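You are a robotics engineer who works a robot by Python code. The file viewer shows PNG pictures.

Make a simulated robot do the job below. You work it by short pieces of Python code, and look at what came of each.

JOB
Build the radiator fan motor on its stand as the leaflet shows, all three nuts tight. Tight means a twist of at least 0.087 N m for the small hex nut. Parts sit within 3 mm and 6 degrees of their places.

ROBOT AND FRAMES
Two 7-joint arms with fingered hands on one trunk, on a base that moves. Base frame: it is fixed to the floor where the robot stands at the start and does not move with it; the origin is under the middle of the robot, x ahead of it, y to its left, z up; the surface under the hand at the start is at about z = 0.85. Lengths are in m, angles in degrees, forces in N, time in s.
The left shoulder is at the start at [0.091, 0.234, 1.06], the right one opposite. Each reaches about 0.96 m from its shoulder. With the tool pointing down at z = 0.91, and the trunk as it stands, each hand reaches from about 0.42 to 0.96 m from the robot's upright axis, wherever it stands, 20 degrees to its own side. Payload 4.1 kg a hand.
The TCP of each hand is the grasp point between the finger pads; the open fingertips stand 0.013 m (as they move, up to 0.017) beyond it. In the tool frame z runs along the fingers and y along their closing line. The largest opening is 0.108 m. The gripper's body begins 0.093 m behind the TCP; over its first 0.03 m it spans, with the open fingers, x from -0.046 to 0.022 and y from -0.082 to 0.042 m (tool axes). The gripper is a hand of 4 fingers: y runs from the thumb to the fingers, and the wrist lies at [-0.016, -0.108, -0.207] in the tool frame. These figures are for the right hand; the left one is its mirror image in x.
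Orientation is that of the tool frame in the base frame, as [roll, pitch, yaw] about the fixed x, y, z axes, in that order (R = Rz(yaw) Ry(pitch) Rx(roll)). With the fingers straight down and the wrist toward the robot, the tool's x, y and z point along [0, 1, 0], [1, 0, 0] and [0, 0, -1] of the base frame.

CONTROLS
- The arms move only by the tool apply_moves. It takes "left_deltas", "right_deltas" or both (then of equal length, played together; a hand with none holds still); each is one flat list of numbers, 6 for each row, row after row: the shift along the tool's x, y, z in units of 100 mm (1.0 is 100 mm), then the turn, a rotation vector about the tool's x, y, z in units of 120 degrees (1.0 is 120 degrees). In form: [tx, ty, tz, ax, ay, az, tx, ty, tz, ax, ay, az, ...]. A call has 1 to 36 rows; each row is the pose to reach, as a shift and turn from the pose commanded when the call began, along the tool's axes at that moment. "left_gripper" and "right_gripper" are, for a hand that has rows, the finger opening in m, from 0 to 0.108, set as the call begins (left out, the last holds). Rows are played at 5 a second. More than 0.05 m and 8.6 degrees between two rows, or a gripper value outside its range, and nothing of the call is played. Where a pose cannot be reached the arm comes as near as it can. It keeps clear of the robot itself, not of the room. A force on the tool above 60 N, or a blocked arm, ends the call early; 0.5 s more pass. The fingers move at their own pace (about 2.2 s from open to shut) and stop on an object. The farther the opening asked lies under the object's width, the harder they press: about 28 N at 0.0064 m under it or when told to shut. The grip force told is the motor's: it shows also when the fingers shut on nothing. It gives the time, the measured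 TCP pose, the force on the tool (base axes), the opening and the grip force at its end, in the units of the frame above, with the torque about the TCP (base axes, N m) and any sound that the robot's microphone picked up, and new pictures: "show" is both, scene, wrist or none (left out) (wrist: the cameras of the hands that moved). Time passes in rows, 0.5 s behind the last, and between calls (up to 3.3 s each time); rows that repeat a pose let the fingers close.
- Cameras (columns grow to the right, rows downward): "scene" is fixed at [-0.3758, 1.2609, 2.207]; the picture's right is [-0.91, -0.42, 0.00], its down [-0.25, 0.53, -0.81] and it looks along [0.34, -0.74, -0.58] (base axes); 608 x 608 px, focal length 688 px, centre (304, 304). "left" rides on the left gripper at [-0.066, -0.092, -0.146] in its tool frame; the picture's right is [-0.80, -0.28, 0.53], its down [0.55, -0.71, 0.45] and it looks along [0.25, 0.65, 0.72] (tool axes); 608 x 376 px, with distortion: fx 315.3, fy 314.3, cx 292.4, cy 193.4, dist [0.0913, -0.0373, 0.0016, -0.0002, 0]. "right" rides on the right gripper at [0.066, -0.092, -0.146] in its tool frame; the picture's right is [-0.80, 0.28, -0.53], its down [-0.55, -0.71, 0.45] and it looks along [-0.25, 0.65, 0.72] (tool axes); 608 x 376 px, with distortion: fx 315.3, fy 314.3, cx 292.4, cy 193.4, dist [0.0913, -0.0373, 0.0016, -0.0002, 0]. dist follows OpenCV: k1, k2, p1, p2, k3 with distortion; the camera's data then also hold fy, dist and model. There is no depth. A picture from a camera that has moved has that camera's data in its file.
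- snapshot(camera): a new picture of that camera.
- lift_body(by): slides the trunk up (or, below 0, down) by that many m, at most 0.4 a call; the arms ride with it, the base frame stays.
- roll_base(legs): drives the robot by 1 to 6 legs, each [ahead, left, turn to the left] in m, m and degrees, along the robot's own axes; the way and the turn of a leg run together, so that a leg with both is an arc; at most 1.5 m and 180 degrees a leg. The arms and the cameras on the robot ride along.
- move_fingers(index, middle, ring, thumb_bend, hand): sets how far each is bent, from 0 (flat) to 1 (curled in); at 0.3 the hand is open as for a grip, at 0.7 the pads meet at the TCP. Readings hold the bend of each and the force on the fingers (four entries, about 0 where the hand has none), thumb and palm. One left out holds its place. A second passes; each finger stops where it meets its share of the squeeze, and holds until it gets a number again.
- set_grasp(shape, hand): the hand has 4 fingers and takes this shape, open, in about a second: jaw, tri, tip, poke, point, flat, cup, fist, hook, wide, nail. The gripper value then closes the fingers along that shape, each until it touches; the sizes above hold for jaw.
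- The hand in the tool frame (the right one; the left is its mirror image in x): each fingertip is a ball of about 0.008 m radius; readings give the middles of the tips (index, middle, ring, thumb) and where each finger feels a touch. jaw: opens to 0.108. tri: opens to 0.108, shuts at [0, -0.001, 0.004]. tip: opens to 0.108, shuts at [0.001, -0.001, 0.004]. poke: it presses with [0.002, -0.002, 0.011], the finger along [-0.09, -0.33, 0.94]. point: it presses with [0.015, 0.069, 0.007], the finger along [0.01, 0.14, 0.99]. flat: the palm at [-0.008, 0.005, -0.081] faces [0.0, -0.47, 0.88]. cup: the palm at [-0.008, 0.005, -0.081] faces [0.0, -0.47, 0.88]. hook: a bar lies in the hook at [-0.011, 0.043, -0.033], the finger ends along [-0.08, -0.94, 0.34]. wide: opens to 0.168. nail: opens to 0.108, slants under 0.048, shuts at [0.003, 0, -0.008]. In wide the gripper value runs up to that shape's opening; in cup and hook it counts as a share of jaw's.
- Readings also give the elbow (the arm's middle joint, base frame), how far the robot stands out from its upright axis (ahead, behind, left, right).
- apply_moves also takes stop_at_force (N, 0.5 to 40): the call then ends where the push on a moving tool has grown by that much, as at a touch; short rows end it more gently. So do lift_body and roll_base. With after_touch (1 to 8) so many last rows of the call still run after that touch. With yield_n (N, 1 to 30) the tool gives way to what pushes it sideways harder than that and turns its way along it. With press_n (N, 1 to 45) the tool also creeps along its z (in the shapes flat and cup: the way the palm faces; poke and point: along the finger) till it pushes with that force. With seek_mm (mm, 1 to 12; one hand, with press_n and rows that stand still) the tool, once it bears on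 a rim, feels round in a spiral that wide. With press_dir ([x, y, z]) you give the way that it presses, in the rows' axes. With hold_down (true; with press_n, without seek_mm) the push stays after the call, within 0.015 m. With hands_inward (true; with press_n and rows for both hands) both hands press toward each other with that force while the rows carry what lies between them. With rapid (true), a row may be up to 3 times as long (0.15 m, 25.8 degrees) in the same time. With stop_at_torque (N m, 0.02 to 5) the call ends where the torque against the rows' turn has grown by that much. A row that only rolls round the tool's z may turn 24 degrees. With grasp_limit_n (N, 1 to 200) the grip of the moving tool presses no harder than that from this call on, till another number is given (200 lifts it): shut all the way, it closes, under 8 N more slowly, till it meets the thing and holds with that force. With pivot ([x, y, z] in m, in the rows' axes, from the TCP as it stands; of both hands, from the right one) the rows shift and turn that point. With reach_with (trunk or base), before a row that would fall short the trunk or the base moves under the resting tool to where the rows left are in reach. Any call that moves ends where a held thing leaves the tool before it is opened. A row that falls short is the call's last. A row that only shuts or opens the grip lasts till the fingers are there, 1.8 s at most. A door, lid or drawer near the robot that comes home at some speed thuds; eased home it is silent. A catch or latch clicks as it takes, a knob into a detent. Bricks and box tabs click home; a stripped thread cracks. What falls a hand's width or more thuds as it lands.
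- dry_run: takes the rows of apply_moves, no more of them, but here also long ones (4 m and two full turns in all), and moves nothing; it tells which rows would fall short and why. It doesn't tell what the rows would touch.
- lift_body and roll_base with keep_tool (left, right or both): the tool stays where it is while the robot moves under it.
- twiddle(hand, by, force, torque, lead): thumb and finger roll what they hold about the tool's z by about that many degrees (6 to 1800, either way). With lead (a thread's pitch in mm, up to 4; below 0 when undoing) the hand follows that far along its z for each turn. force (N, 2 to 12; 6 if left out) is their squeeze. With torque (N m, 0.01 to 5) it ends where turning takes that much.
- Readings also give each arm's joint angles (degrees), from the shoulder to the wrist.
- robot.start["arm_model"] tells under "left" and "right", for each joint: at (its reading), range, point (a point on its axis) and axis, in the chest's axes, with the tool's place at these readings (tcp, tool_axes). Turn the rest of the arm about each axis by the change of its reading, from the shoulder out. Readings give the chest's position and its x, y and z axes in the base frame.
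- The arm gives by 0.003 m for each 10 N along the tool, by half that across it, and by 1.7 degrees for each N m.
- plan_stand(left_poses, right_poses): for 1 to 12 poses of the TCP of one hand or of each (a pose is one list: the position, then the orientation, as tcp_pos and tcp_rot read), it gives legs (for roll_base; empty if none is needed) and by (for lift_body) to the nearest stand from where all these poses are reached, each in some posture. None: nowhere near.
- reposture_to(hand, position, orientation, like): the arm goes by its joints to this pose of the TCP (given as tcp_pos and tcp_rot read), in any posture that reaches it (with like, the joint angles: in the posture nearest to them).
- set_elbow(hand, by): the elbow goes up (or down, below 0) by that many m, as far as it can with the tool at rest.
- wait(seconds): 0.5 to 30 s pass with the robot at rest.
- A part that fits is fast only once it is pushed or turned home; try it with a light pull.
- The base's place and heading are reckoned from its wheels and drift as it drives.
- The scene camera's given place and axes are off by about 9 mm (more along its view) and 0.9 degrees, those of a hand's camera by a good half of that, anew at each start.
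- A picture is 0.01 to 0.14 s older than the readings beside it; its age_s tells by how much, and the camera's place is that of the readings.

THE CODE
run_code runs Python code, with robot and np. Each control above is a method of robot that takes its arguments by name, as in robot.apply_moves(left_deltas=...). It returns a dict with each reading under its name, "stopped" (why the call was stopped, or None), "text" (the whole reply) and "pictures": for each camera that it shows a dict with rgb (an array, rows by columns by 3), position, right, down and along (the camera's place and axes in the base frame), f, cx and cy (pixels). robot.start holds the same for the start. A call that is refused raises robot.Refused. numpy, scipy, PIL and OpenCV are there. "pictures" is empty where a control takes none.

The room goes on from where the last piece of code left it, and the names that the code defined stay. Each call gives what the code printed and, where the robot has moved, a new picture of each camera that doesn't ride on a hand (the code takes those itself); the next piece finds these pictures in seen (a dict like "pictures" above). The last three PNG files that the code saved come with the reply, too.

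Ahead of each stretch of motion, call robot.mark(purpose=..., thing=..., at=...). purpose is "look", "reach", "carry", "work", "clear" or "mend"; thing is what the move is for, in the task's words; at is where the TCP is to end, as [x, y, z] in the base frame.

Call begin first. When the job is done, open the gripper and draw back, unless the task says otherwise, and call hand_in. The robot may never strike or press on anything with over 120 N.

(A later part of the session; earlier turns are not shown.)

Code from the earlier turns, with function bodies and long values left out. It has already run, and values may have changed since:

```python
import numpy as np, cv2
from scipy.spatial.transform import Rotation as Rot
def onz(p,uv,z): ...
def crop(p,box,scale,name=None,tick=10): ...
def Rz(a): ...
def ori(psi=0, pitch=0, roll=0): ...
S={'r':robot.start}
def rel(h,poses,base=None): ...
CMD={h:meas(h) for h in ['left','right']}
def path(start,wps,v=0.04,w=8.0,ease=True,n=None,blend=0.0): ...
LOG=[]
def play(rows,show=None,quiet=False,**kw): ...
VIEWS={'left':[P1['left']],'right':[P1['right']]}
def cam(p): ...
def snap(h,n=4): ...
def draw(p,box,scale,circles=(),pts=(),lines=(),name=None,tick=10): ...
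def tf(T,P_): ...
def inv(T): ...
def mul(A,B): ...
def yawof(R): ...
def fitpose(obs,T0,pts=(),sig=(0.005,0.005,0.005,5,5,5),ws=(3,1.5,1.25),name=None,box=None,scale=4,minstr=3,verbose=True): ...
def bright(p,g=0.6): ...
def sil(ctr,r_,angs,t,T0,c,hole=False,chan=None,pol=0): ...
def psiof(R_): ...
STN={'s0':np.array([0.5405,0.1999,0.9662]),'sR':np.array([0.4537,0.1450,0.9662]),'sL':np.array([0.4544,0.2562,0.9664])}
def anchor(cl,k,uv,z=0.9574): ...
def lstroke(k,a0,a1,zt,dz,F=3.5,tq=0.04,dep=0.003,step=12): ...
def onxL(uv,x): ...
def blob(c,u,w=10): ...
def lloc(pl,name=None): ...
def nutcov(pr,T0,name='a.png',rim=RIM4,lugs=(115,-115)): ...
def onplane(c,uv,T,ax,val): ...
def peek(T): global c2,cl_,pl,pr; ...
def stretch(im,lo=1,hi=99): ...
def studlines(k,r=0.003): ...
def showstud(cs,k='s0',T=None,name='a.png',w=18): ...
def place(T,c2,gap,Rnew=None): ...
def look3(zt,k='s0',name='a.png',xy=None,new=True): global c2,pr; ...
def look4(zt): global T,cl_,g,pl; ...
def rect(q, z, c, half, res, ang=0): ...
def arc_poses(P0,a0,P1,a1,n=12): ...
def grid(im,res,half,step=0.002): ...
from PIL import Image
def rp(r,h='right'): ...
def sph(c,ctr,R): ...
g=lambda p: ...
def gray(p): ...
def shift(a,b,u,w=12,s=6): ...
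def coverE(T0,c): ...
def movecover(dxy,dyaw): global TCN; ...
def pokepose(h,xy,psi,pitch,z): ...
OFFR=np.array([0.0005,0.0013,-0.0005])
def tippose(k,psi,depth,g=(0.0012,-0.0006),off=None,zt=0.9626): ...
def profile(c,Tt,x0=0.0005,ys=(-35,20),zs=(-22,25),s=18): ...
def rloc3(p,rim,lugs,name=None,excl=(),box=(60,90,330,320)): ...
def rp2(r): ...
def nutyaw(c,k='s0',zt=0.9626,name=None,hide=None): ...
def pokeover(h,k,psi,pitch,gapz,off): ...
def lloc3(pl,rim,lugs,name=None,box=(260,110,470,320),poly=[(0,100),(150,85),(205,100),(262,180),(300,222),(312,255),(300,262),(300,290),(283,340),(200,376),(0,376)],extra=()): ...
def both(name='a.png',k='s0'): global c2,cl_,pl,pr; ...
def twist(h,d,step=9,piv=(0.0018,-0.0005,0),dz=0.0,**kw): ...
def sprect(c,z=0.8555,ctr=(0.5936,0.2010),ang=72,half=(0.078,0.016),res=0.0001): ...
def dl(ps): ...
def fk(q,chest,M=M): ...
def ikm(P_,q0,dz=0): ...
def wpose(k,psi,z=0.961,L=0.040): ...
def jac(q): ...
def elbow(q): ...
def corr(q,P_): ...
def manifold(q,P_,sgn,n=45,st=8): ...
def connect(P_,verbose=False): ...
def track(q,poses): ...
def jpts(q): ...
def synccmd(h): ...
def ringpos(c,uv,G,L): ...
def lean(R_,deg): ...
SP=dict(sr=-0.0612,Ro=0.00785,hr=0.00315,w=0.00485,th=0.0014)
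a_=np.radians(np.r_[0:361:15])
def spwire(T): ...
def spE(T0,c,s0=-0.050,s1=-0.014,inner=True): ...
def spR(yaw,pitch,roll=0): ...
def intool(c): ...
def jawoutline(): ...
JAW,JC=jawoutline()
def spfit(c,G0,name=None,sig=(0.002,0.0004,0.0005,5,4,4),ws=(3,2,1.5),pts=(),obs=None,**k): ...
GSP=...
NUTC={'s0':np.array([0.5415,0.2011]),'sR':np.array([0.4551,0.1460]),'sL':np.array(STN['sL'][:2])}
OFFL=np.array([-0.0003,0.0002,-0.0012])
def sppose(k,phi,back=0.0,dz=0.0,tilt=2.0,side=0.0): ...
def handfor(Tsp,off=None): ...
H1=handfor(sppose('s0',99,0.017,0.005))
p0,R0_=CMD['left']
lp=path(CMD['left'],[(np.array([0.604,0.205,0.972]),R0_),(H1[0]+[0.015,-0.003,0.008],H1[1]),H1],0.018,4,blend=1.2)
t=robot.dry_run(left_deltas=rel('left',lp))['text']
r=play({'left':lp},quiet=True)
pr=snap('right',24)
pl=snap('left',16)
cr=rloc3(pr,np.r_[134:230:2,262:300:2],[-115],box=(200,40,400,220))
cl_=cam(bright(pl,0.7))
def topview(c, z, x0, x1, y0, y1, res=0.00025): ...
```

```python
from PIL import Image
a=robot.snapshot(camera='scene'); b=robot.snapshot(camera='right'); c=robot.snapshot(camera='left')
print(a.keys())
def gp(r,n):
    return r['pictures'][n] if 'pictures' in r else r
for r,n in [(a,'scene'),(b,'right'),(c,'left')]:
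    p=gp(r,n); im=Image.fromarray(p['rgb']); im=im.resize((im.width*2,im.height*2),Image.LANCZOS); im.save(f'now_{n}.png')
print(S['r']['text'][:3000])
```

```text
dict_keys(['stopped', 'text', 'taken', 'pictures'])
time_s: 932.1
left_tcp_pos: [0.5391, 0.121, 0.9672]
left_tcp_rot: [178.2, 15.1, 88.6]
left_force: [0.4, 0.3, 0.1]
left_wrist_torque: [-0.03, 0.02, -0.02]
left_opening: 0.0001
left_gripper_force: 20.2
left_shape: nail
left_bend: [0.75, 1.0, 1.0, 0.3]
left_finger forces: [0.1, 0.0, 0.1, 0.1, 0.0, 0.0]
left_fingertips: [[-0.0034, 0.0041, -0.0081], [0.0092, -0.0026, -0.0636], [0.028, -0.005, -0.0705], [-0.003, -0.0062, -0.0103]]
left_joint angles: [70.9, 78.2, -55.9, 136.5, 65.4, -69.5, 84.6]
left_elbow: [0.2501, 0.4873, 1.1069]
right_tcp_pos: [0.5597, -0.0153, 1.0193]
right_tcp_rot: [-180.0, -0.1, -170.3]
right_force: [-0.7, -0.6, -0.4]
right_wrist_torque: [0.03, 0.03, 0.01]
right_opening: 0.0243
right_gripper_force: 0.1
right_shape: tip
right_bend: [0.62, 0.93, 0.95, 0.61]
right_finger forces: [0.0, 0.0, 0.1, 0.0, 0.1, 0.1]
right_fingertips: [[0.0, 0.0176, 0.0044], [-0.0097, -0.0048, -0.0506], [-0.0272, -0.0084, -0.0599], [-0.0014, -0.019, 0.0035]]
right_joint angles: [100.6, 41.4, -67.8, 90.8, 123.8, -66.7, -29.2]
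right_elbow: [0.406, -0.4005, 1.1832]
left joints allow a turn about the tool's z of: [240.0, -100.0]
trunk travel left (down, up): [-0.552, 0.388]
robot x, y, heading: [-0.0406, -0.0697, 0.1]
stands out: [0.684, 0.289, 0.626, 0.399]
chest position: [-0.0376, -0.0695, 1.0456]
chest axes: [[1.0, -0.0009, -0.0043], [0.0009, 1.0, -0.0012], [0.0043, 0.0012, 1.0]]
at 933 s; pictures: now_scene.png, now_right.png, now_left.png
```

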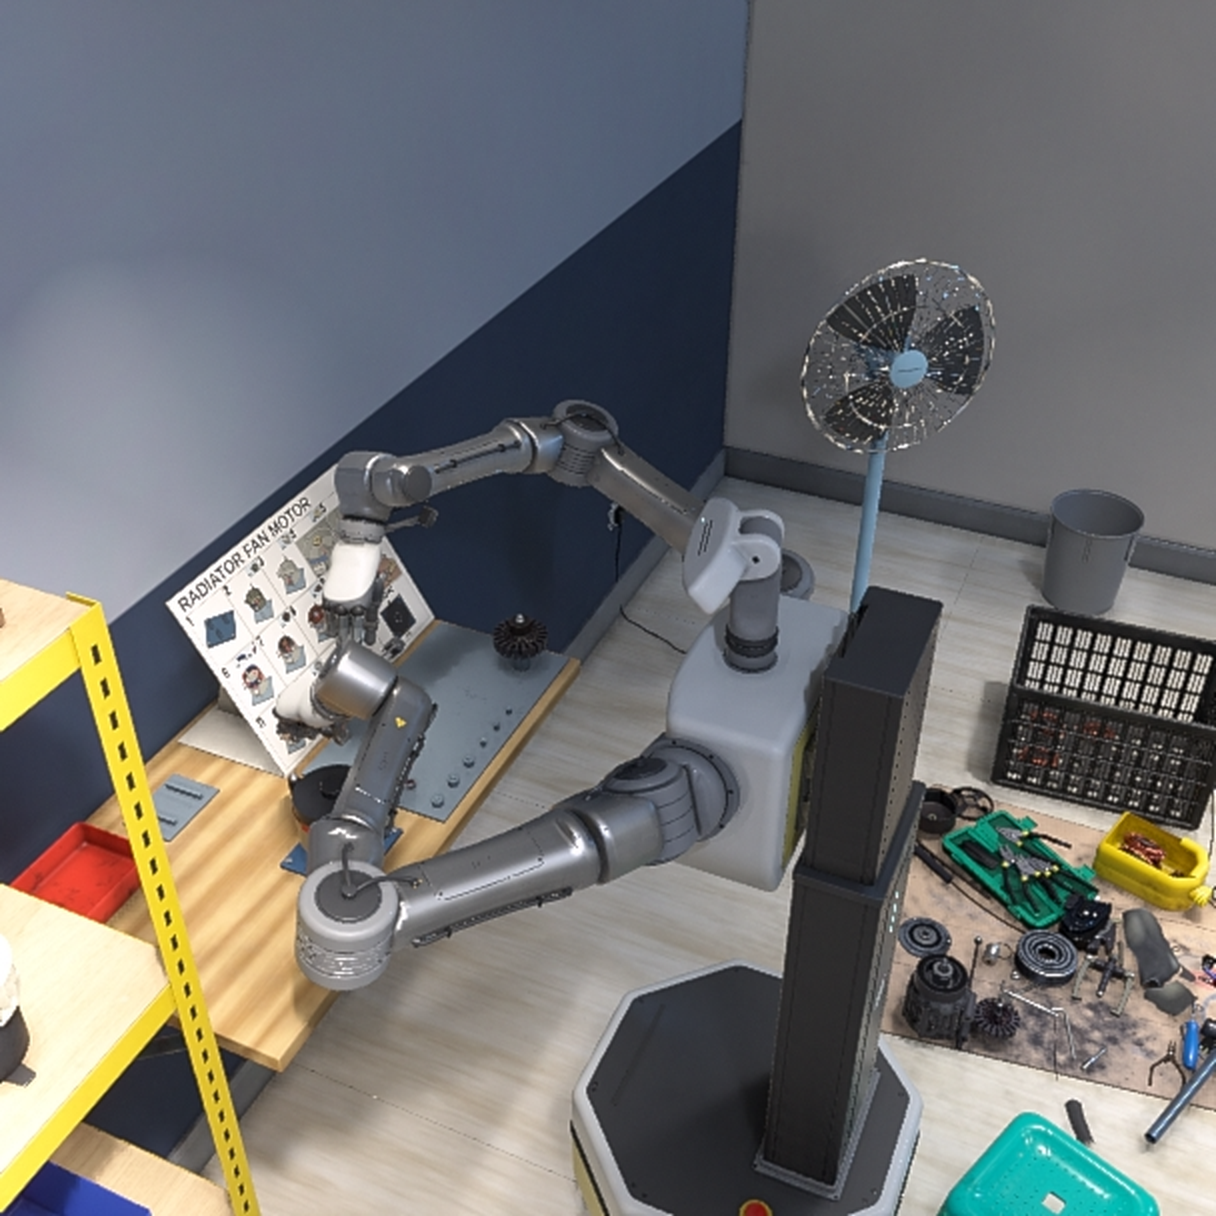

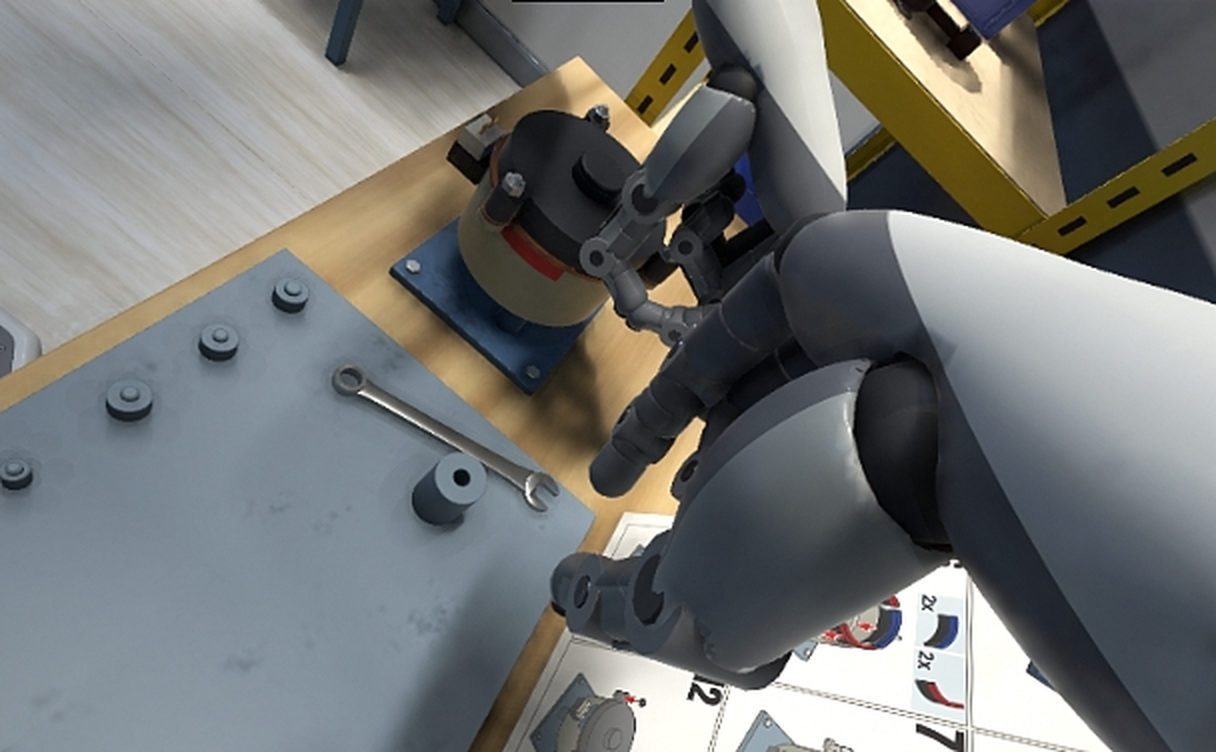

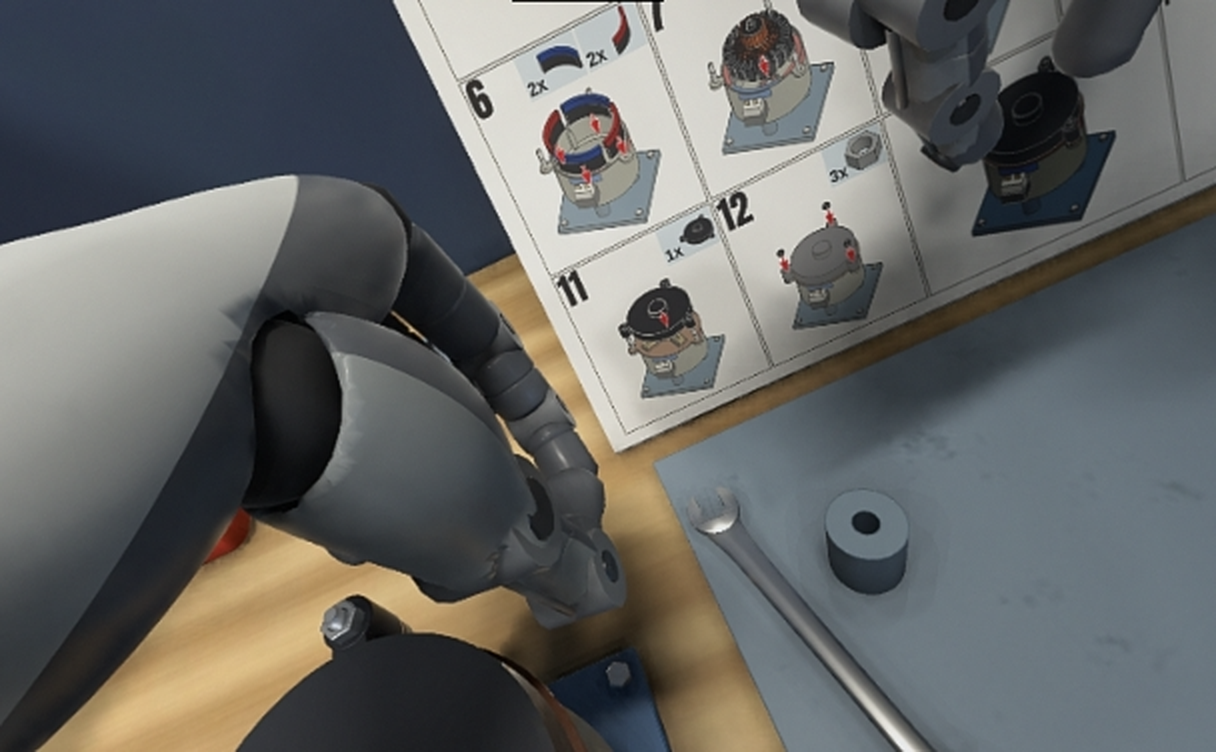

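```python
print(LOG[176]['text'][:1500])
print('-----')
def short(r):
    keys=['time_s']
    out=[f"{r.get('time_s')}"]
    for h in ['left','right']:
        if r.get(h+'_tcp_pos') is not None:
            out.append(f"{h[0]} {r.get(h+'_shape')} p{r.get(h+'_tcp_pos')} yaw{r.get(h+'_tcp_rot')[2]} o{r.get(h+'_opening')} g{r.get(h+'_gripper_force')} F{r.get(h+'_force')} T{r.get(h+'_wrist_torque')}")
    return out
print(LOG[176].keys())
for i in range(165,388):
    r=LOG[i]
    if not isinstance(r,dict): continue
    try:
        p=r['left_tcp_pos']; q=r['right_tcp_pos']
    except Exception as e:
        continue
    for h,p in (('left',p),('right',q)):
        if p[2]<0.985 and p[2]>0.95 and min(np.hypot(p[0]-c[0],p[1]-c[1]) for c in [(0.5415,0.2011),(0.4551,0.1460),(0.4549,0.2556)])<0.008:
            print(i,r['time_s'],h[0],r.get(h+'_shape'),p,round(r[h+'_tcp_rot'][2]),'o',r[h+'_opening'],'g',r[h+'_gripper_force'],'F',r[h+'_force'],'T',r[h+'_wrist_torque'][2],r.get('stopped'), r.get('fingers rolled'))
```

```text
3.2 r nail [0.454, 0.1473, 0.9607] -110 o 0.0176 g 0.1 F [0.6, -0.2, -0.5] T -0.02 None None
245 597.8 r nail [0.4534, 0.1432, 0.9639] 70 o 0.0048 g 3.3 F [1.4, 0.2, 5.3] T 0.0 None None
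246 602.3 r nail [0.4527, 0.1468, 0.9591] -110 o 0.0166 g 0.1 F [0.3, 0.1, 0.0] T 0.0 None None
247 606.6 r nail [0.4529, 0.1439, 0.9613] 70 o 0.0062 g 3.4 F [0.5, 1.8, 5.0] T 0.03 None None
248 611.1 r nail [0.4542, 0.1454, 0.9596] -110 o 0.0175 g 0.1 F [0.0, 0.1, -0.2] T 0.01 None None
249 615.6 r nail [0.4524, 0.1439, 0.9605] 70 o 0.0077 g 3.8 F [0.6, 1.9, 4.2] T 0.02 None None
250 620.2 r nail [0.4543, 0.1458, 0.9604] -110 o 0.0167 g 0.0 F [0.0, -0.3, 0.6] T 0.01 None None
251 624.3 r nail [0.4531, 0.1443, 0.9595] 70 o 0.0012 g 3.5 F [2.9, 3.0, 0.7] T 0.03 None None
252 628.4 r nail [0.453, 0.1472, 0.96] -110 o 0.0171 g 0.1 F [-0.3, 0.8, -0.2] T -0.03 None None
253 633.1 r nail [0.4531, 0.1434, 0.9606] 70 o 0.0045 g 2.5 F [2.0, 0.1, 2.2] T 0.01 None None
254 636.9 r nail [0.4543, 0.1471, 0.959] -110 o 0.0171 g 0.0 F [0.1, 0.0, -0.6] T -0.01 None None
255 641.0 r nail [0.4546, 0.144, 0.9595] 120 o 0.0018 g 3.7 F [2.1, -0.2, 2.9] T -0.01 None None
256 642.9 r nail [0.453, 0.145, 0.9615] 120 o 0.018 g 0.2 F [-0.3, -0.2, -0.1] T 0.01 None None
262 655.9 r nail [0.5421, 0.1976, 0.9748] 142 o 0.0036 g 3.5 F [-0.3, -0.4, 0.0] T 0.02 None None
263 656.8 r nail [0.5419, 0.1993, 0.9702] 142 o 0.0016 g 3.4 F [-1.1, -0.7, 0.8] T 0.0 None None
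264 658.0 r nail [0.542, 0.1991, 0.9704] 142 o 0.0 g 4.1 F [-0.2, 0.8, 0.4] T 0.02 None None
304 729.0 r nail [0.5396, 0.1998, 0.9744] 146 o 0.0 g 2.4 F [0.6, 0.0, -0.5] T 0.02 None None
305 729.9 r nail [0.54, 0.1999, 0.9731] 146 o 0.0 g 1.3 F [0.2, 1.0, -0.5] T -0.03 None None
306 730.4 r nail [0.5397, 0.1985, 0.9708] 146 o 0.0 g 1.9 F [0.1, -0.3, -0.5] T 0.0 None None
307 731.8 r nail [0.54, 0.1993, 0.9663] 146 o 0.0 g 1.9 F [2.7, -0.3, 1.3] T -0.02 None None
308 732.9 r nail [0.5408, 0.1974, 0.9662] 146 o 0.0 g 2.0 F [0.3, 1.3, 2.1] T -0.03 None None
309 735.2 r nail [0.5401, 0.199, 0.9642] 146 o 0.0153 g 0.0 F [0.2, -0.3, 0.4] T -0.01 None None
310 737.2 r nail [0.5417, 0.2014, 0.9617] -159 o 0.0153 g 0.1 F [-0.3, -0.1, -0.1] T -0.02 None None
311 740.5 r nail [0.5384, 0.1995, 0.9631] 83 o 0.0046 g 2.7 F [1.3, 3.0, 5.6] T 0.05 None None
312 744.4 r nail [0.5404, 0.1993, 0.962] -157 o 0.0167 g 0.1 F [0.3, 0.2, -0.4] T 0.01 None None
313 747.5 r nail [0.5395, 0.1975, 0.9633] 88 o 0.0043 g 2.6 F [2.3, 2.6, 2.5] T 0.0 None None
314 751.4 r nail [0.5417, 0.2004, 0.9623] -152 o 0.0166 g 0.1 F [-0.2, 0.0, -0.6] T 0.01 None None
315 755.0 r nail [0.5392, 0.1978, 0.965] 88 o 0.0034 g 3.4 F [3.9, 2.4, 4.2] T 0.01 None None
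316 759.2 r nail [0.5422, 0.2006, 0.9636] -152 o 0.0163 g 0.1 F [-0.1, -0.5, 0.2] T -0.03 None None
317 762.5 r nail [0.5405, 0.1996, 0.9642] 78 o 0.0023 g 3.1 F [2.9, 2.2, 6.0] T 0.0 None None
318 766.9 r nail [0.5429, 0.2012, 0.9625] -144 o 0.0182 g 0.0 F [-0.1, -0.2, -0.5] T 0.01 None None
319 770.9 r nail [0.541, 0.1978, 0.9632] 78 o 0.0057 g 3.4 F [2.0, 3.4, 4.8] T 0.0 None None
320 775.6 r nail [0.5409, 0.2004, 0.9626] -144 o 0.0176 g 0.1 F [0.3, -0.5, 1.0] T 0.0 None None
321 779.7 r nail [0.5388, 0.1985, 0.9626] 78 o 0.003 g 2.9 F [4.0, 1.1, 3.2] T 0.0 None None
322 784.0 r nail [0.5416, 0.2004, 0.9631] -144 o 0.0167 g 0.1 F [0.2, -1.1, -0.2] T 0.0 None None
323 788.1 r nail [0.5372, 0.1971, 0.9612] 78 o 0.002 g 3.1 F [3.8, 0.6, 2.0] T 0.0 None None
324 791.4 r nail [0.541, 0.2, 0.9615] -144 o 0.017 g 0.0 F [0.0, -0.5, -0.9] T 0.01 None None
325 795.5 r nail [0.5381, 0.1984, 0.9607] 78 o 0.0009 g 3.2 F [3.5, 3.8, 1.0] T 0.01 None None
326 799.7 r nail [0.5416, 0.201, 0.9616] -144 o 0.0175 g 0.0 F [0.1, -0.1, -0.4] T -0.01 None None
327 803.2 r nail [0.5387, 0.2007, 0.9607] 78 o 0.0049 g 3.1 F [3.1, 1.7, 3.4] T -0.02 None None
328 807.3 r nail [0.5398, 0.1994, 0.9605] -150 o 0.0167 g 0.1 F [-0.7, -1.1, 0.9] T -0.04 None None
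329 811.1 r nail [0.5379, 0.2007, 0.9601] 78 o 0.0005 g 3.0 F [2.6, 6.7, 3.0] T 0.05 None None
330 815.8 r nail [0.5414, 0.2011, 0.9603] -150 o 0.0169 g 0.1 F [0.1, 0.1, -0.5] T 0.0 None None
331 819.0 r nail [0.5384, 0.1984, 0.9616] 84 o 0.0013 g 3.5 F [4.6, 2.6, 5.1] T -0.02 None None
332 823.5 r nail [0.5406, 0.2004, 0.9592] -148 o 0.0168 g 0.1 F [0.5, -0.3, 0.4] T -0.03 None None
333 827.4 r nail [0.5394, 0.1985, 0.9605] 84 o 0.0024 g 2.8 F [0.5, 1.4, 0.1] T -0.02 None None
334 830.6 r nail [0.5407, 0.1992, 0.9604] -148 o 0.0144 g 0.1 F [-0.1, -0.3, -0.3] T -0.02 None None
335 833.8 r nail [0.5384, 0.1992, 0.9601] 118 o 0.0023 g 3.1 F [0.3, 2.8, 2.9] T 0.03 None None
336 835.5 r nail [0.5383, 0.1995, 0.9599] 118 o 0.0175 g 0.0 F [0.0, -0.3, 0.3] T -0.04 None None
337 837.5 r nail [0.5388, 0.1992, 0.96] -166 o 0.017 g 0.1 F [0.0, 1.0, 0.7] T -0.02 None None
338 841.4 r nail [0.5384, 0.1989, 0.9599] 94 o 0.003 g 3.1 F [1.7, -1.0, 2.8] T 0.06 None None
339 843.1 r nail [0.5383, 0.1991, 0.9596] 94 o 0.0181 g 0.0 F [0.2, -0.5, 0.2] T 0.01 None None
340 845.4 r nail [0.5401, 0.2004, 0.96] -148 o 0.0171 g 0.1 F [-0.1, 0.4, 0.8] T -0.03 None None
341 849.1 r nail [0.5358, 0.2029, 0.9585] 118 o 0.001 g 3.2 F [-2.1, 11.3, 0.6] T 0.03 None None
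342 851.6 r nail [0.5378, 0.1995, 0.9604] 118 o 0.0178 g 0.0 F [0.2, -0.1, 0.4] T -0.02 None None
345 857.6 r tip [0.5398, 0.2013, 0.9754] -160 o 0.0149 g 0.1 F [0.6, -0.1, -0.5] T -0.01 None None
346 858.3 r tip [0.5398, 0.2001, 0.97] -160 o 0.0138 g 0.1 F [0.2, 0.5, -0.4] T 0.02 None None
347 859.4 r tip [0.5408, 0.1992, 0.9712] -160 o 0.0041 g 3.9 F [1.0, -2.1, 1.9] T -0.02 None None
348 861.5 r tip [0.5405, 0.2003, 0.9679] -160 o 0.0141 g 0.1 F [-0.9, -0.1, -0.6] T 0.0 None None
349 862.4 r tip [0.54, 0.2003, 0.9718] -160 o 0.0001 g 2.3 F [1.1, 1.6, 3.3] T 0.05 None None
350 862.9 r tip [0.5381, 0.2, 0.9684] -160 o 0.0001 g 5.4 F [-1.1, -0.5, 2.8] T -0.02 None None
351 864.8 r tip [0.5383, 0.1997, 0.9681] -160 o 0.0001 g 4.2 F [-3.5, -0.4, 5.5] T 0.01 None None
354 872.6 r tip [0.5418, 0.2025, 0.9742] -160 o 0.0161 g 0.0 F [0.8, -0.3, -0.6] T 0.0 None None
355 874.1 r tip [0.5399, 0.2018, 0.9756] -160 o 0.0161 g 0.1 F [-1.2, 0.0, -0.1] T 0.02 None None
356 875.2 r tip [0.5409, 0.1999, 0.9689] -160 o 0.0161 g 0.0 F [-0.5, 0.5, -0.8] T 0.01 None None
357 876.7 r tip [0.5425, 0.2008, 0.9722] -160 o 0.0079 g 0.0 F [-0.1, 0.2, 0.2] T 0.01 stopped in row 1 (right hand): the held thing left the tool; the commanded pose is now the measured one None
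358 877.9 r tip [0.5421, 0.1994, 0.9674] -160 o 0.0089 g 0.0 F [0.3, 0.2, 2.1] T 0.02 None None
359 884.3 r tip [0.5415, 0.1987, 0.9651] -160 o 0.0093 g 0.0 F [2.1, -0.1, 5.0] T -0.02 None None
360 886.2 r tip [0.5414, 0.2005, 0.9715] -160 o 0.0084 g 0.0 F [0.3, -0.1, 0.4] T -0.04 None None
361 887.7 r tip [0.5407, 0.1984, 0.9774] -160 o 0.0001 g 6.7 F [0.7, -1.0, 10.2] T 0.03 None None
362 890.3 l poke [0.4546, 0.2579, 0.9783] 60 o 0.0002 g 0.0 F [0.4, -0.3, -0.4] T 0.01 None None
362 890.3 r tip [0.5419, 0.1993, 0.9792] -160 o 0.0001 g 7.1 F [-0.5, -0.1, 0.3] T 0.0 None None
363 893.2 l poke [0.4553, 0.2576, 0.975] 60 o 0.0002 g 0.0 F [-0.8, -1.3, 9.7] T 0.01 None None
363 893.2 r tip [0.5427, 0.2006, 0.9708] -160 o 0.0124 g 0.0 F [-0.3, 1.2, 0.1] T -0.02 None None
364 894.1 l poke [0.455, 0.2577, 0.975] 60 o 0.0002 g 0.0 F [-0.1, -0.8, 9.0] T 0.0 None None
364 894.1 r tip [0.5419, 0.2013, 0.9719] -160 o 0.0039 g 5.3 F [0.9, 0.6, 2.6] T -0.01 None None
365 894.8 l poke [0.455, 0.2576, 0.975] 60 o 0.0002 g 0.0 F [-0.8, -0.4, 8.6] T 0.02 None None
365 894.8 r tip [0.5433, 0.201, 0.9712] -160 o 0.0037 g 4.6 F [0.6, -0.1, 5.7] T -0.05 None None
366 895.8 l poke [0.4549, 0.2576, 0.975] 60 o 0.0002 g 0.1 F [-0.7, -0.5, 8.4] T 0.01 None None
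366 895.8 r tip [0.5435, 0.2014, 0.9709] -160 o 0.0041 g 5.9 F [1.2, -0.2, 7.3] T 0.0 None None
367 897.1 l poke [0.4567, 0.2576, 0.9725] 60 o 0.0002 g 0.0 F [5.8, -0.6, 1.9] T 0.01 None None
367 897.1 r tip [0.5424, 0.2015, 0.9713] 164 o 0.0044 g 4.9 F [0.9, -0.6, 6.8] T 0.03 None None
at 933 s; pictures: none, as the robot has not moved
```

```python
pl=snap('left',16); pr=snap('right',16)
cl=cam(pl); cr=cam(pr)
A=topview(cl,0.8605,0.44,0.60,0.04,0.11,0.000125); B=topview(cr,0.8605,0.44,0.60,0.04,0.11,0.000125)
Image.fromarray(np.vstack([A,B])).save('sp_now.png')
for i in range(len(VIEWS['left'])-12,len(VIEWS['left'])):
    v=VIEWS['left'][i]; print(i,v['reading']['time_s'],v['reading']['left_tcp_pos'])
for i in range(len(VIEWS['right'])-8,len(VIEWS['right'])):
    v=VIEWS['right'][i]; print(i,v['reading']['time_s'],v['reading']['right_tcp_pos'])
```

```text
186 894.8 [0.455, 0.2576, 0.975]
187 897.1 [0.4567, 0.2576, 0.9725]
188 898.4 [0.4564, 0.2698, 0.9983]
189 903.9 [0.6065, 0.2326, 0.9188]
190 904.9 [0.6019, 0.2272, 0.8813]
191 912.5 [0.6035, 0.2224, 0.8997]
192 915.8 [0.6038, 0.2205, 0.8519]
193 927.7 [0.6036, 0.2206, 0.883]
194 929.4 [0.6071, 0.2207, 0.9211]
195 932.1 [0.5391, 0.121, 0.9672]
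196 932.1 [0.5391, 0.121, 0.9672]
197 932.1 [0.5391, 0.121, 0.9672]
255 922.7 [0.5598, -0.0156, 1.0194]
256 926.6 [0.5599, -0.0156, 1.0193]
257 926.6 [0.5599, -0.0156, 1.0193]
258 927.7 [0.5597, -0.0155, 1.0193]
259 929.4 [0.5599, -0.0155, 1.0192]
260 932.1 [0.5597, -0.0153, 1.0193]
261 932.1 [0.5597, -0.0153, 1.0193]
262 932.1 [0.5597, -0.0153, 1.0193]
at 933 s; pictures: sp_now.png
```

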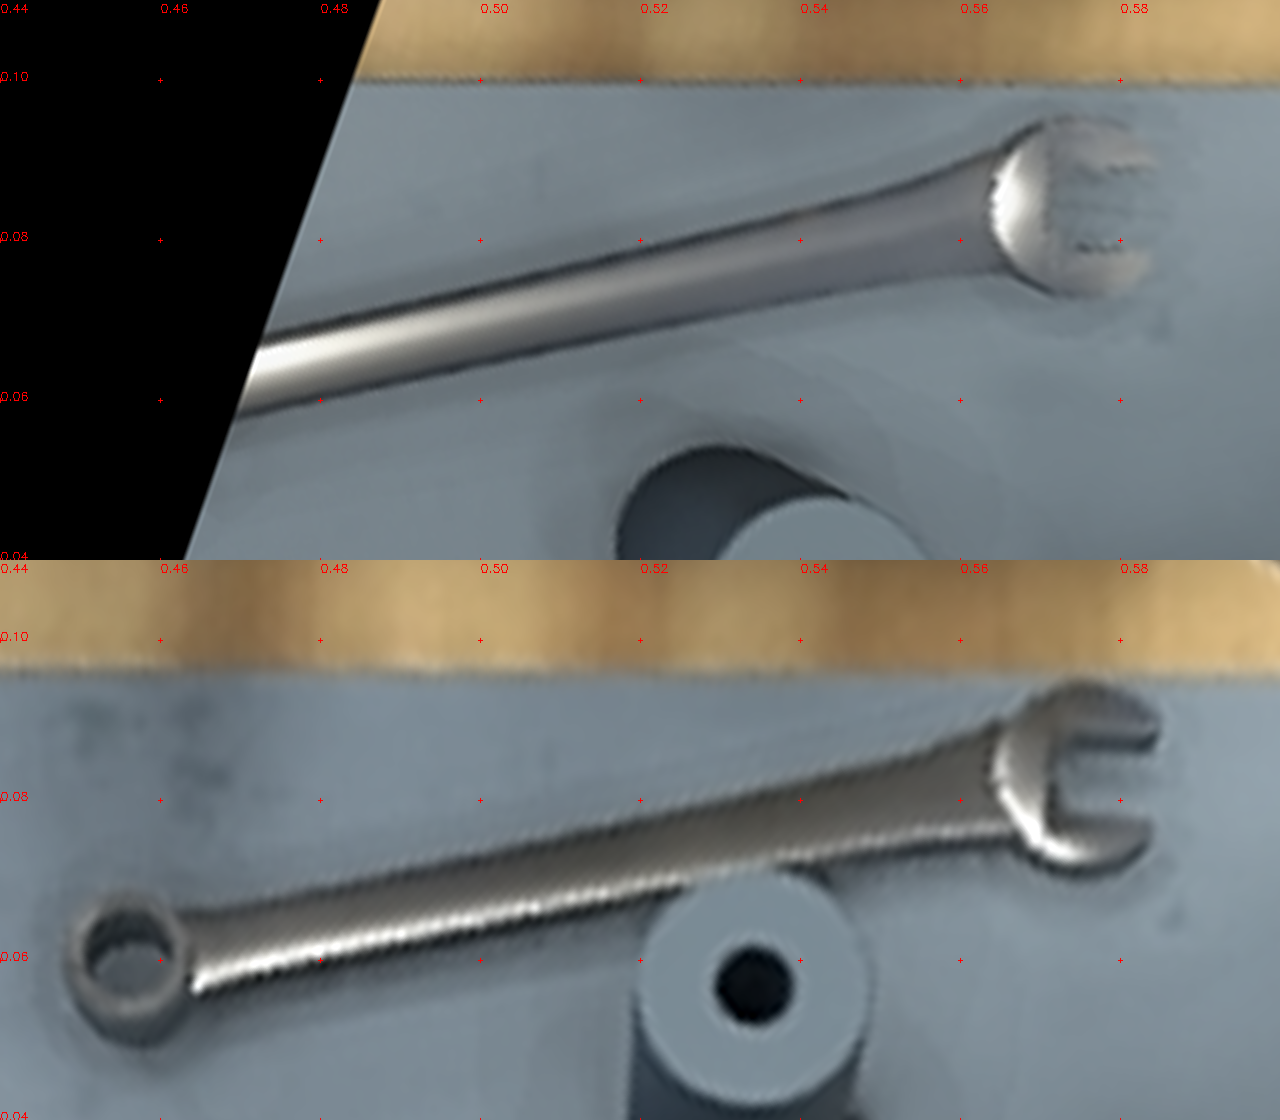

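```python
ims=[]
for i in [189,190,191]:
    c=cam(VIEWS['left'][i]); ims.append(topview(c,0.8545,0.56,0.63,0.125,0.28,0.000125))
Image.fromarray(np.hstack(ims)).save('sp_old.png')
a=VIEWS['left'][194]['rgb']; b=VIEWS['right'][259]['rgb']
Image.fromarray(np.vstack([np.clip(a,0,255).astype(np.uint8),np.clip(b,0,255).astype(np.uint8)])).resize((1216,1504),Image.LANCZOS).save('sp_held.png')
```

```text
at 933 s; pictures: sp_old.png, sp_held.png
```

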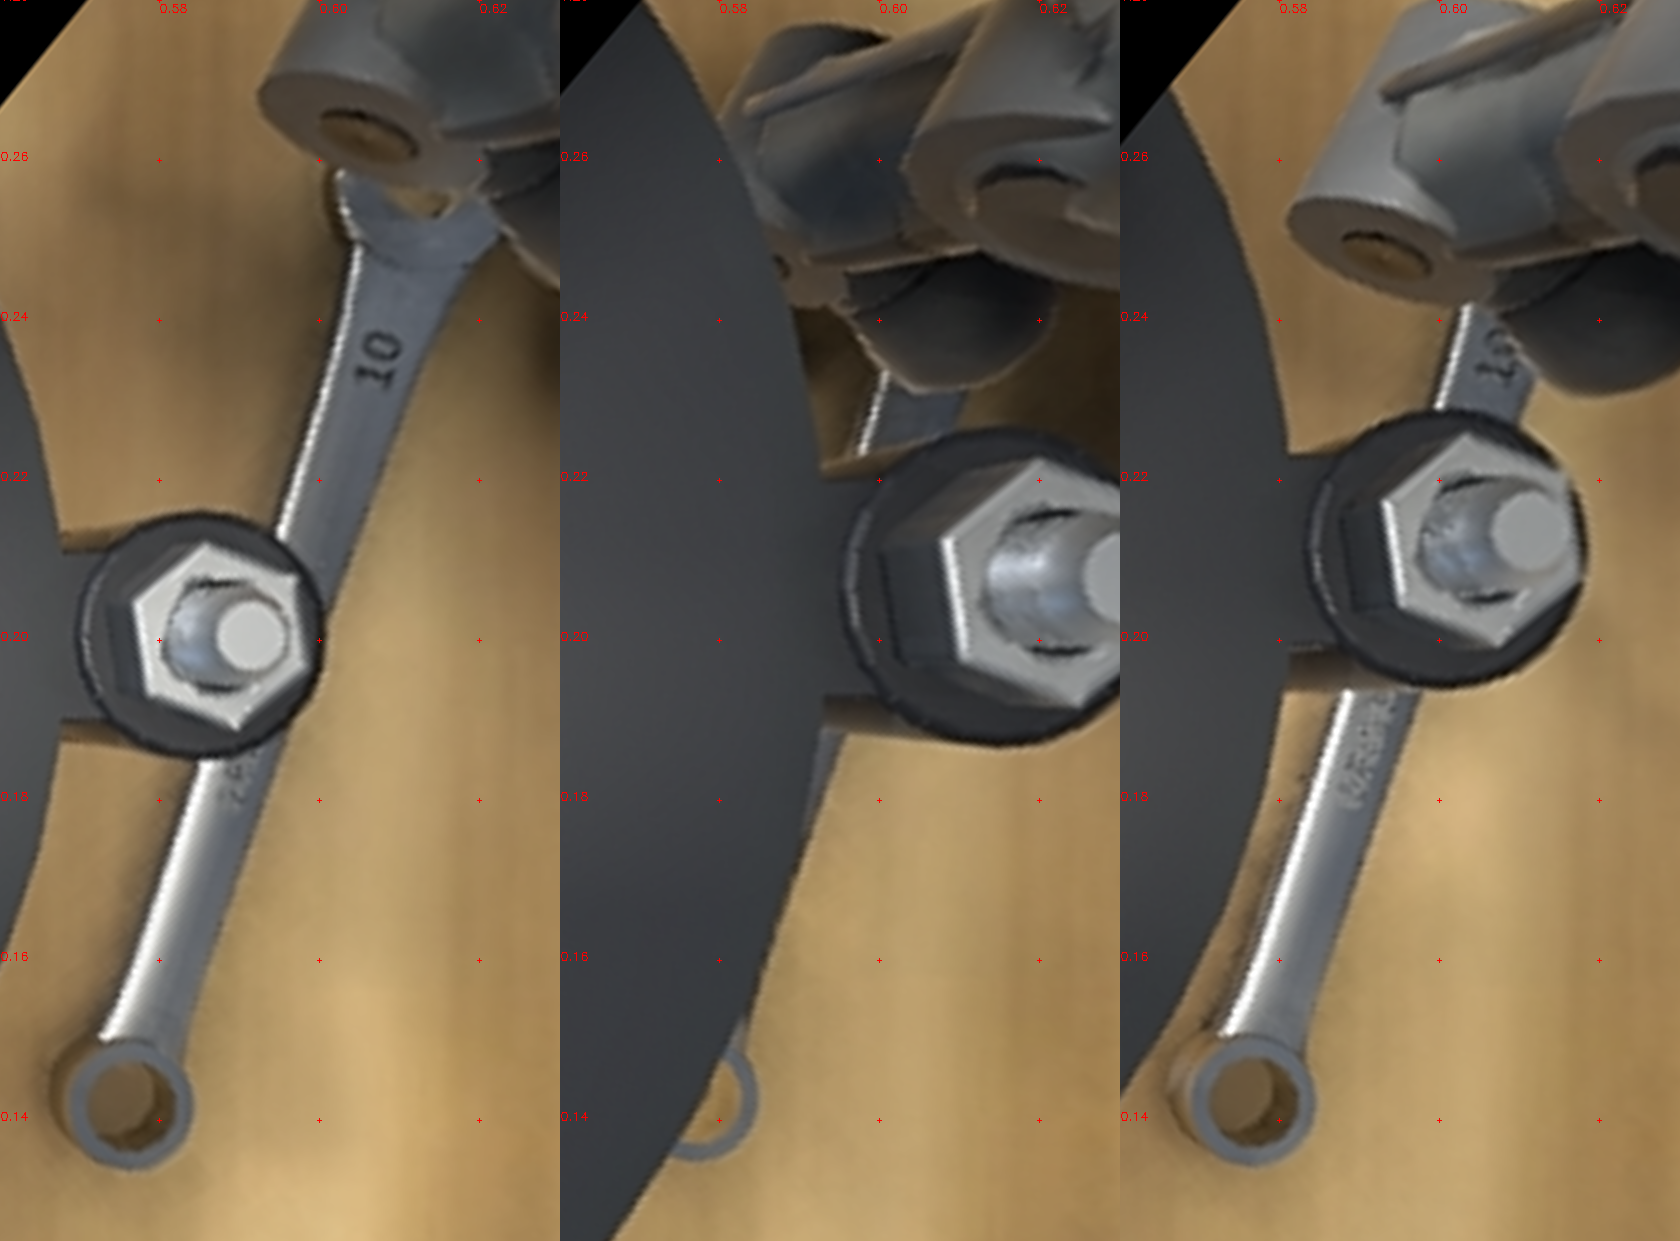

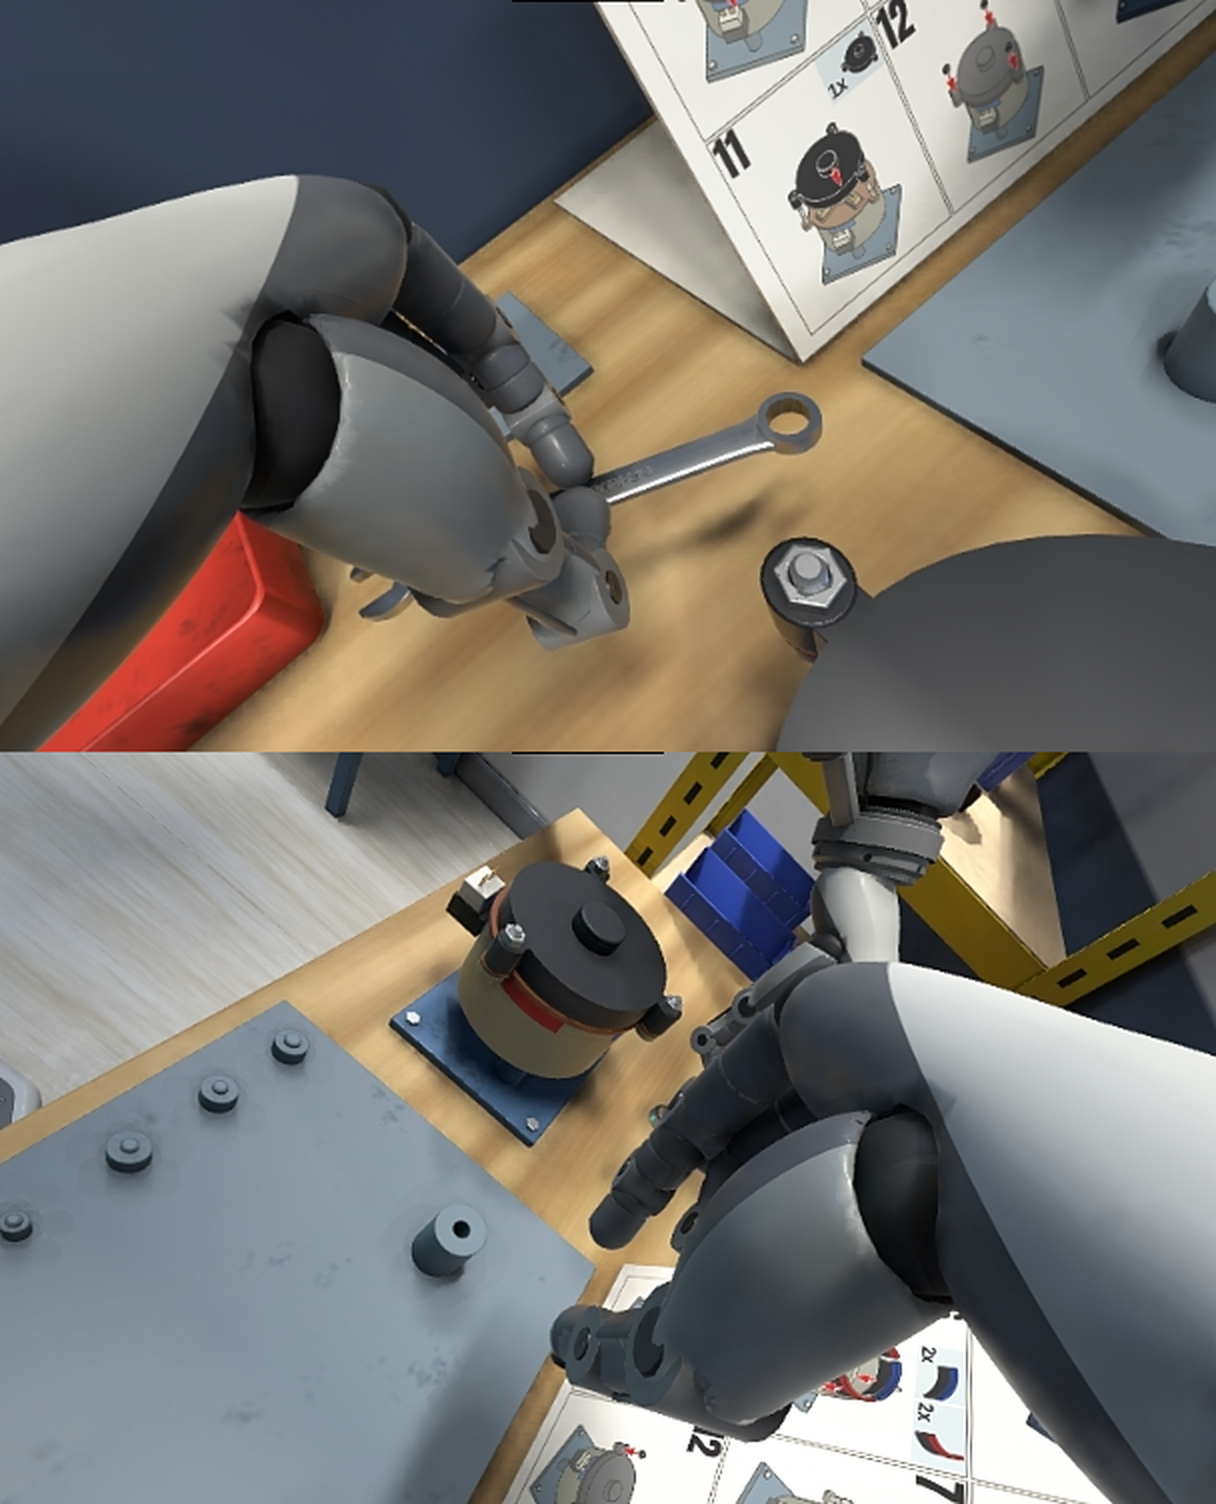

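```python
print(OFFR)
FLIP=-1   # -1: face down (slot at -15 deg); model frame always has z up
def jaw2d(): return JAW*np.array([1,FLIP])
def jc(): return np.r_[JC[0],FLIP*JC[1],0]
def spwire(T):
    L_=[np.c_[SP['sr']+r*np.cos(a_),r*np.sin(a_),0*a_+z] for r,z in ((SP['Ro'],SP['hr']),(0.0056,SP['hr']),(SP['Ro'],-SP['hr']))]
    L_+=[np.array([[-0.054,y,0],[0.045,y,0]]) for y in (SP['w'],-SP['w'])]
    L_+=[np.c_[jaw2d(),np.full(len(JAW),z)] for z in (0.0021,)]
    return [tf(T,q) for q in L_]
def headE(T0,c,ctr=None):
    ctr=ctr if ctr is not None else np.array([0.0603,FLIP*0.0012])
    an=np.r_[45:125:8,-125:-44:8]+FLIP*15*np.r_[np.ones(10),np.ones(11)]*0.6
    return [sil((ctr[0],ctr[1],0.0017),0.011,an,0.0034,T0,c)]
T0=(np.array([0.5155,0.0725,0.8595]),Rz(11.5))
for it in range(2):
    T0=fitpose([(cr,spE(T0,cr,-0.045,0.0)+headE(T0,cr))],(np.r_[T0[0][:2],0.8595],Rz(yawof(T0[1]))),sig=(0.003,0.003,0.0001,0.3,0.5,3),ws=(3,2,1.5),minstr=3)
TS=T0
A=draw(cr,(150,165,300,275),7,lines=spwire(TS),tick=20); B=draw(cl,(330,230,480,376),7,lines=spwire(TS),tick=20)
Image.fromarray(np.vstack([A,B])).save('a.png')
# peg top in both
for c,uv in ((cr,(230.5,238.5)),(cl,(433,261))):
    print([onz(c,np.array([uv]),z)[0].round(4) for z in (0.880,0.884,0.888)])
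```

```text
[ 0.0005  0.0013 -0.0005]
pose [0.5161 0.0726 0.8595] yaw 12.81 zaxis [0.39 0.27] n 106 med px 0.22 sd [0.1  0.11 0.1 ] [0.29 0.45 0.3 ]
pose [0.5161 0.0726 0.8595] yaw 12.92 zaxis [0.49 0.29] n 106 med px 0.22 sd [0.1  0.11 0.1 ] [0.29 0.45 0.3 ]
[array([0.5327, 0.0454, 0.88  ]), array([0.5323, 0.0431, 0.884 ]), array([0.5319, 0.0408, 0.888 ])]
[array([0.5351, 0.0376, 0.88  ]), array([0.5335, 0.0386, 0.884 ]), array([0.5319, 0.0397, 0.888 ])]
at 933 s; pictures: a.png
```

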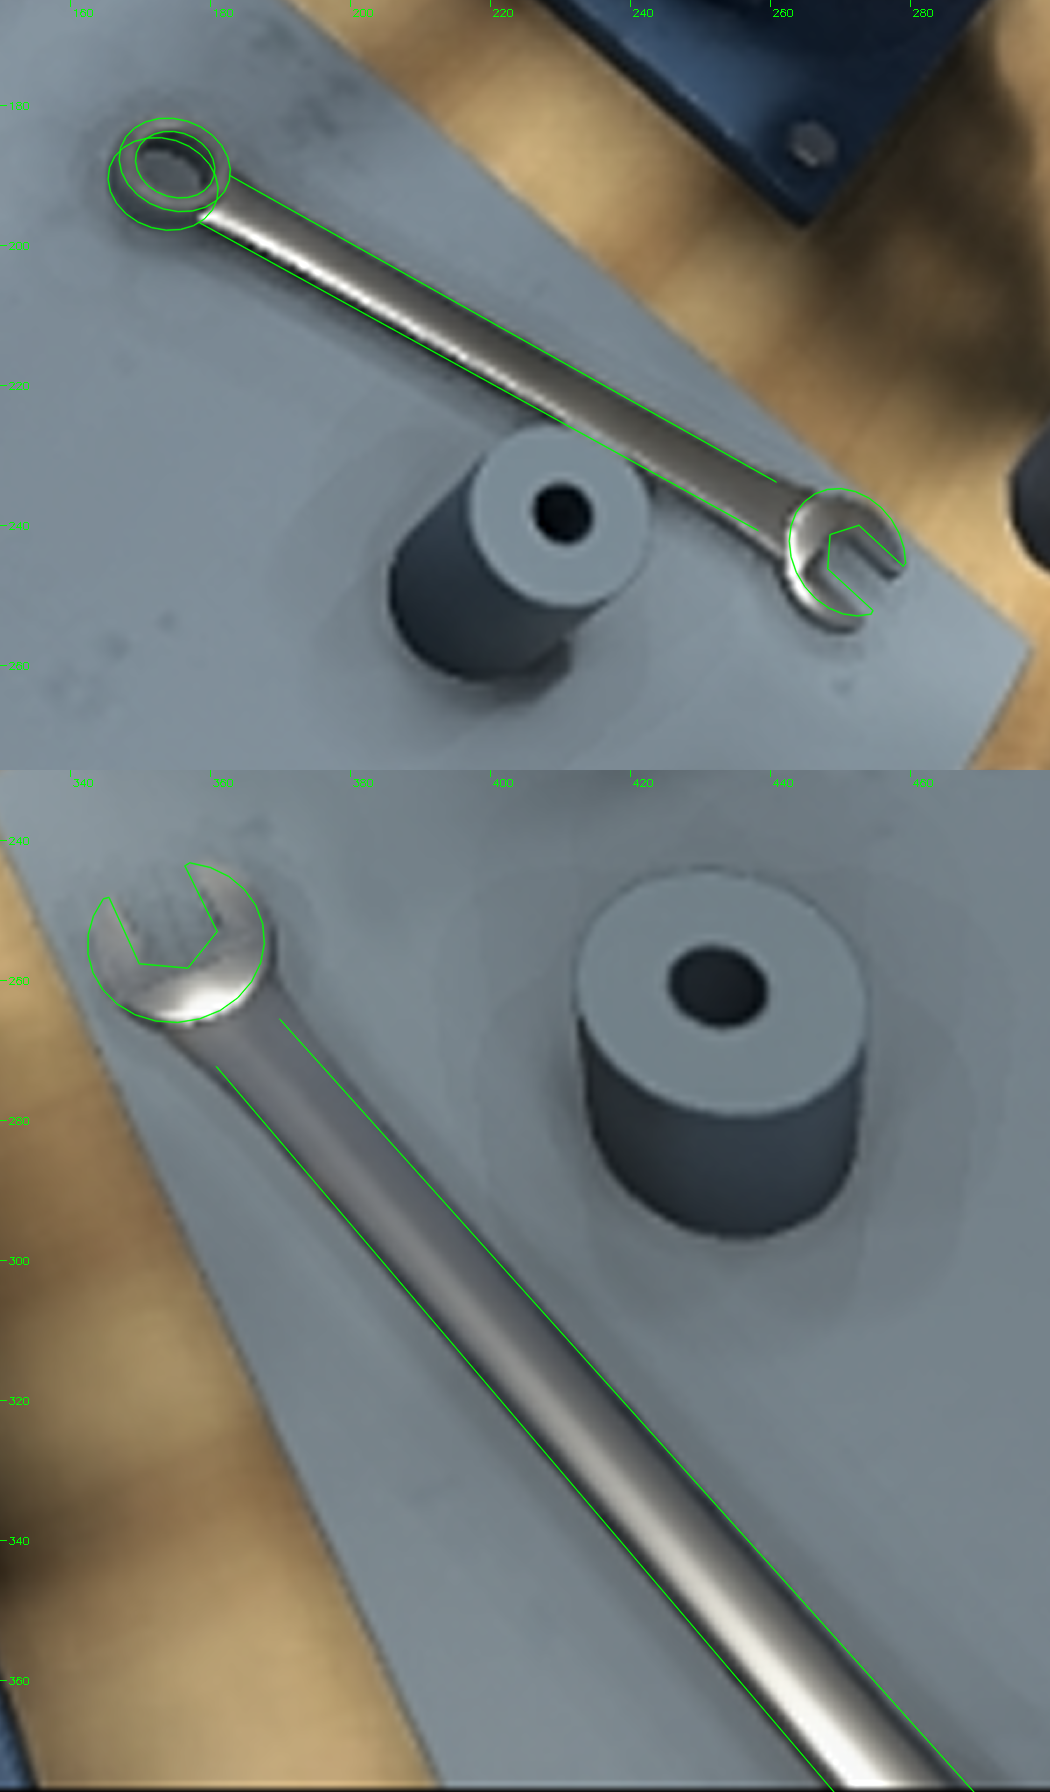

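```python
PEG=np.array([0.5318,0.0402,0.8885])
uS=TS[1][:,0].copy(); uS[2]=0; uS/=np.linalg.norm(uS)
psi1=yawof(TS[1])+90
NP=np.array([0.0018,-0.0005,0])
def nailpose(pt,psi,z): 
    R_=ori(psi); p=np.r_[pt[:2],z]-R_@NP; p[:2]-=OFFR[:2]; return (p,R_)
P1=TS[0]+uS*(-0.026)
R1=nailpose(P1,psi1,0.885)
LW=(np.array([0.555,0.27,1.02]),ori(-15))
pl_=path(CMD['left'],[(np.array([0.548,0.16,1.01]),ori(-5)),LW],v=0.04,w=6,blend=0.8)
pr_=path(CMD['right'],[(np.array([0.505,0.045,0.95]),ori(psi1)),R1],v=0.03,w=6,blend=0.8)
print(len(pl_),len(pr_))
lag=2
n=max(len(pl_),len(pr_)+lag)
pl_=pl_+[pl_[-1]]*(n-len(pl_)); pr_=[CMD['right']]*lag+pr_; pr_+=[pr_[-1]]*(n-len(pr_))
print(robot.dry_run(left_deltas=rel('left',pl_),right_deltas=rel('right',pr_))['text'][:600])
# later poses
for nm,ps in (('peg',[(np.array([0.49,0.066,0.857]),ori(psi1)),(np.array([0.49,0.066,0.90]),ori(psi1)),(np.array([0.51,0.05,0.90]),ori(50)),(np.array([0.532,0.04,0.89]),ori(-5))]),):
    print(robot.dry_run(right_deltas=rel('right',ps))['text'][:400])
print(robot.dry_run(left_deltas=rel('left',[LW,(np.array([0.535,0.07,0.98]),ori(-5)),(np.array([0.535,0.07,0.893]),ori(-5))]))['text'][:400])
```

```text
7 7
every row is in reach
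left fingertips at the last pose, as now bent (base frame): [[0.558, 0.265, 1.029], [0.556, 0.279, 1.084], [0.558, 0.298, 1.092], [0.55, 0.269, 1.031]]
right fingertips at the last pose, as now bent (base frame): [[0.488, 0.085, 0.88], [0.501, 0.065, 0.935], [0.52, 0.065, 0.944], [0.497, 0.049, 0.881]]
every row is in reach
right fingertips at the last pose, as now bent (base frame): [[0.55, 0.039, 0.885], [0.527, 0.032, 0.94], [0.522, 0.014, 0.949], [0.513, 0.041, 0.886]]
every row is in reach
left fingertips at the last pose, as now bent (base frame): [[0.538, 0.066, 0.902], [0.533, 0.079, 0.957], [0.532, 0.099, 0.965], [0.529, 0.068, 0.904]]
at 933 s; pictures: scene
```

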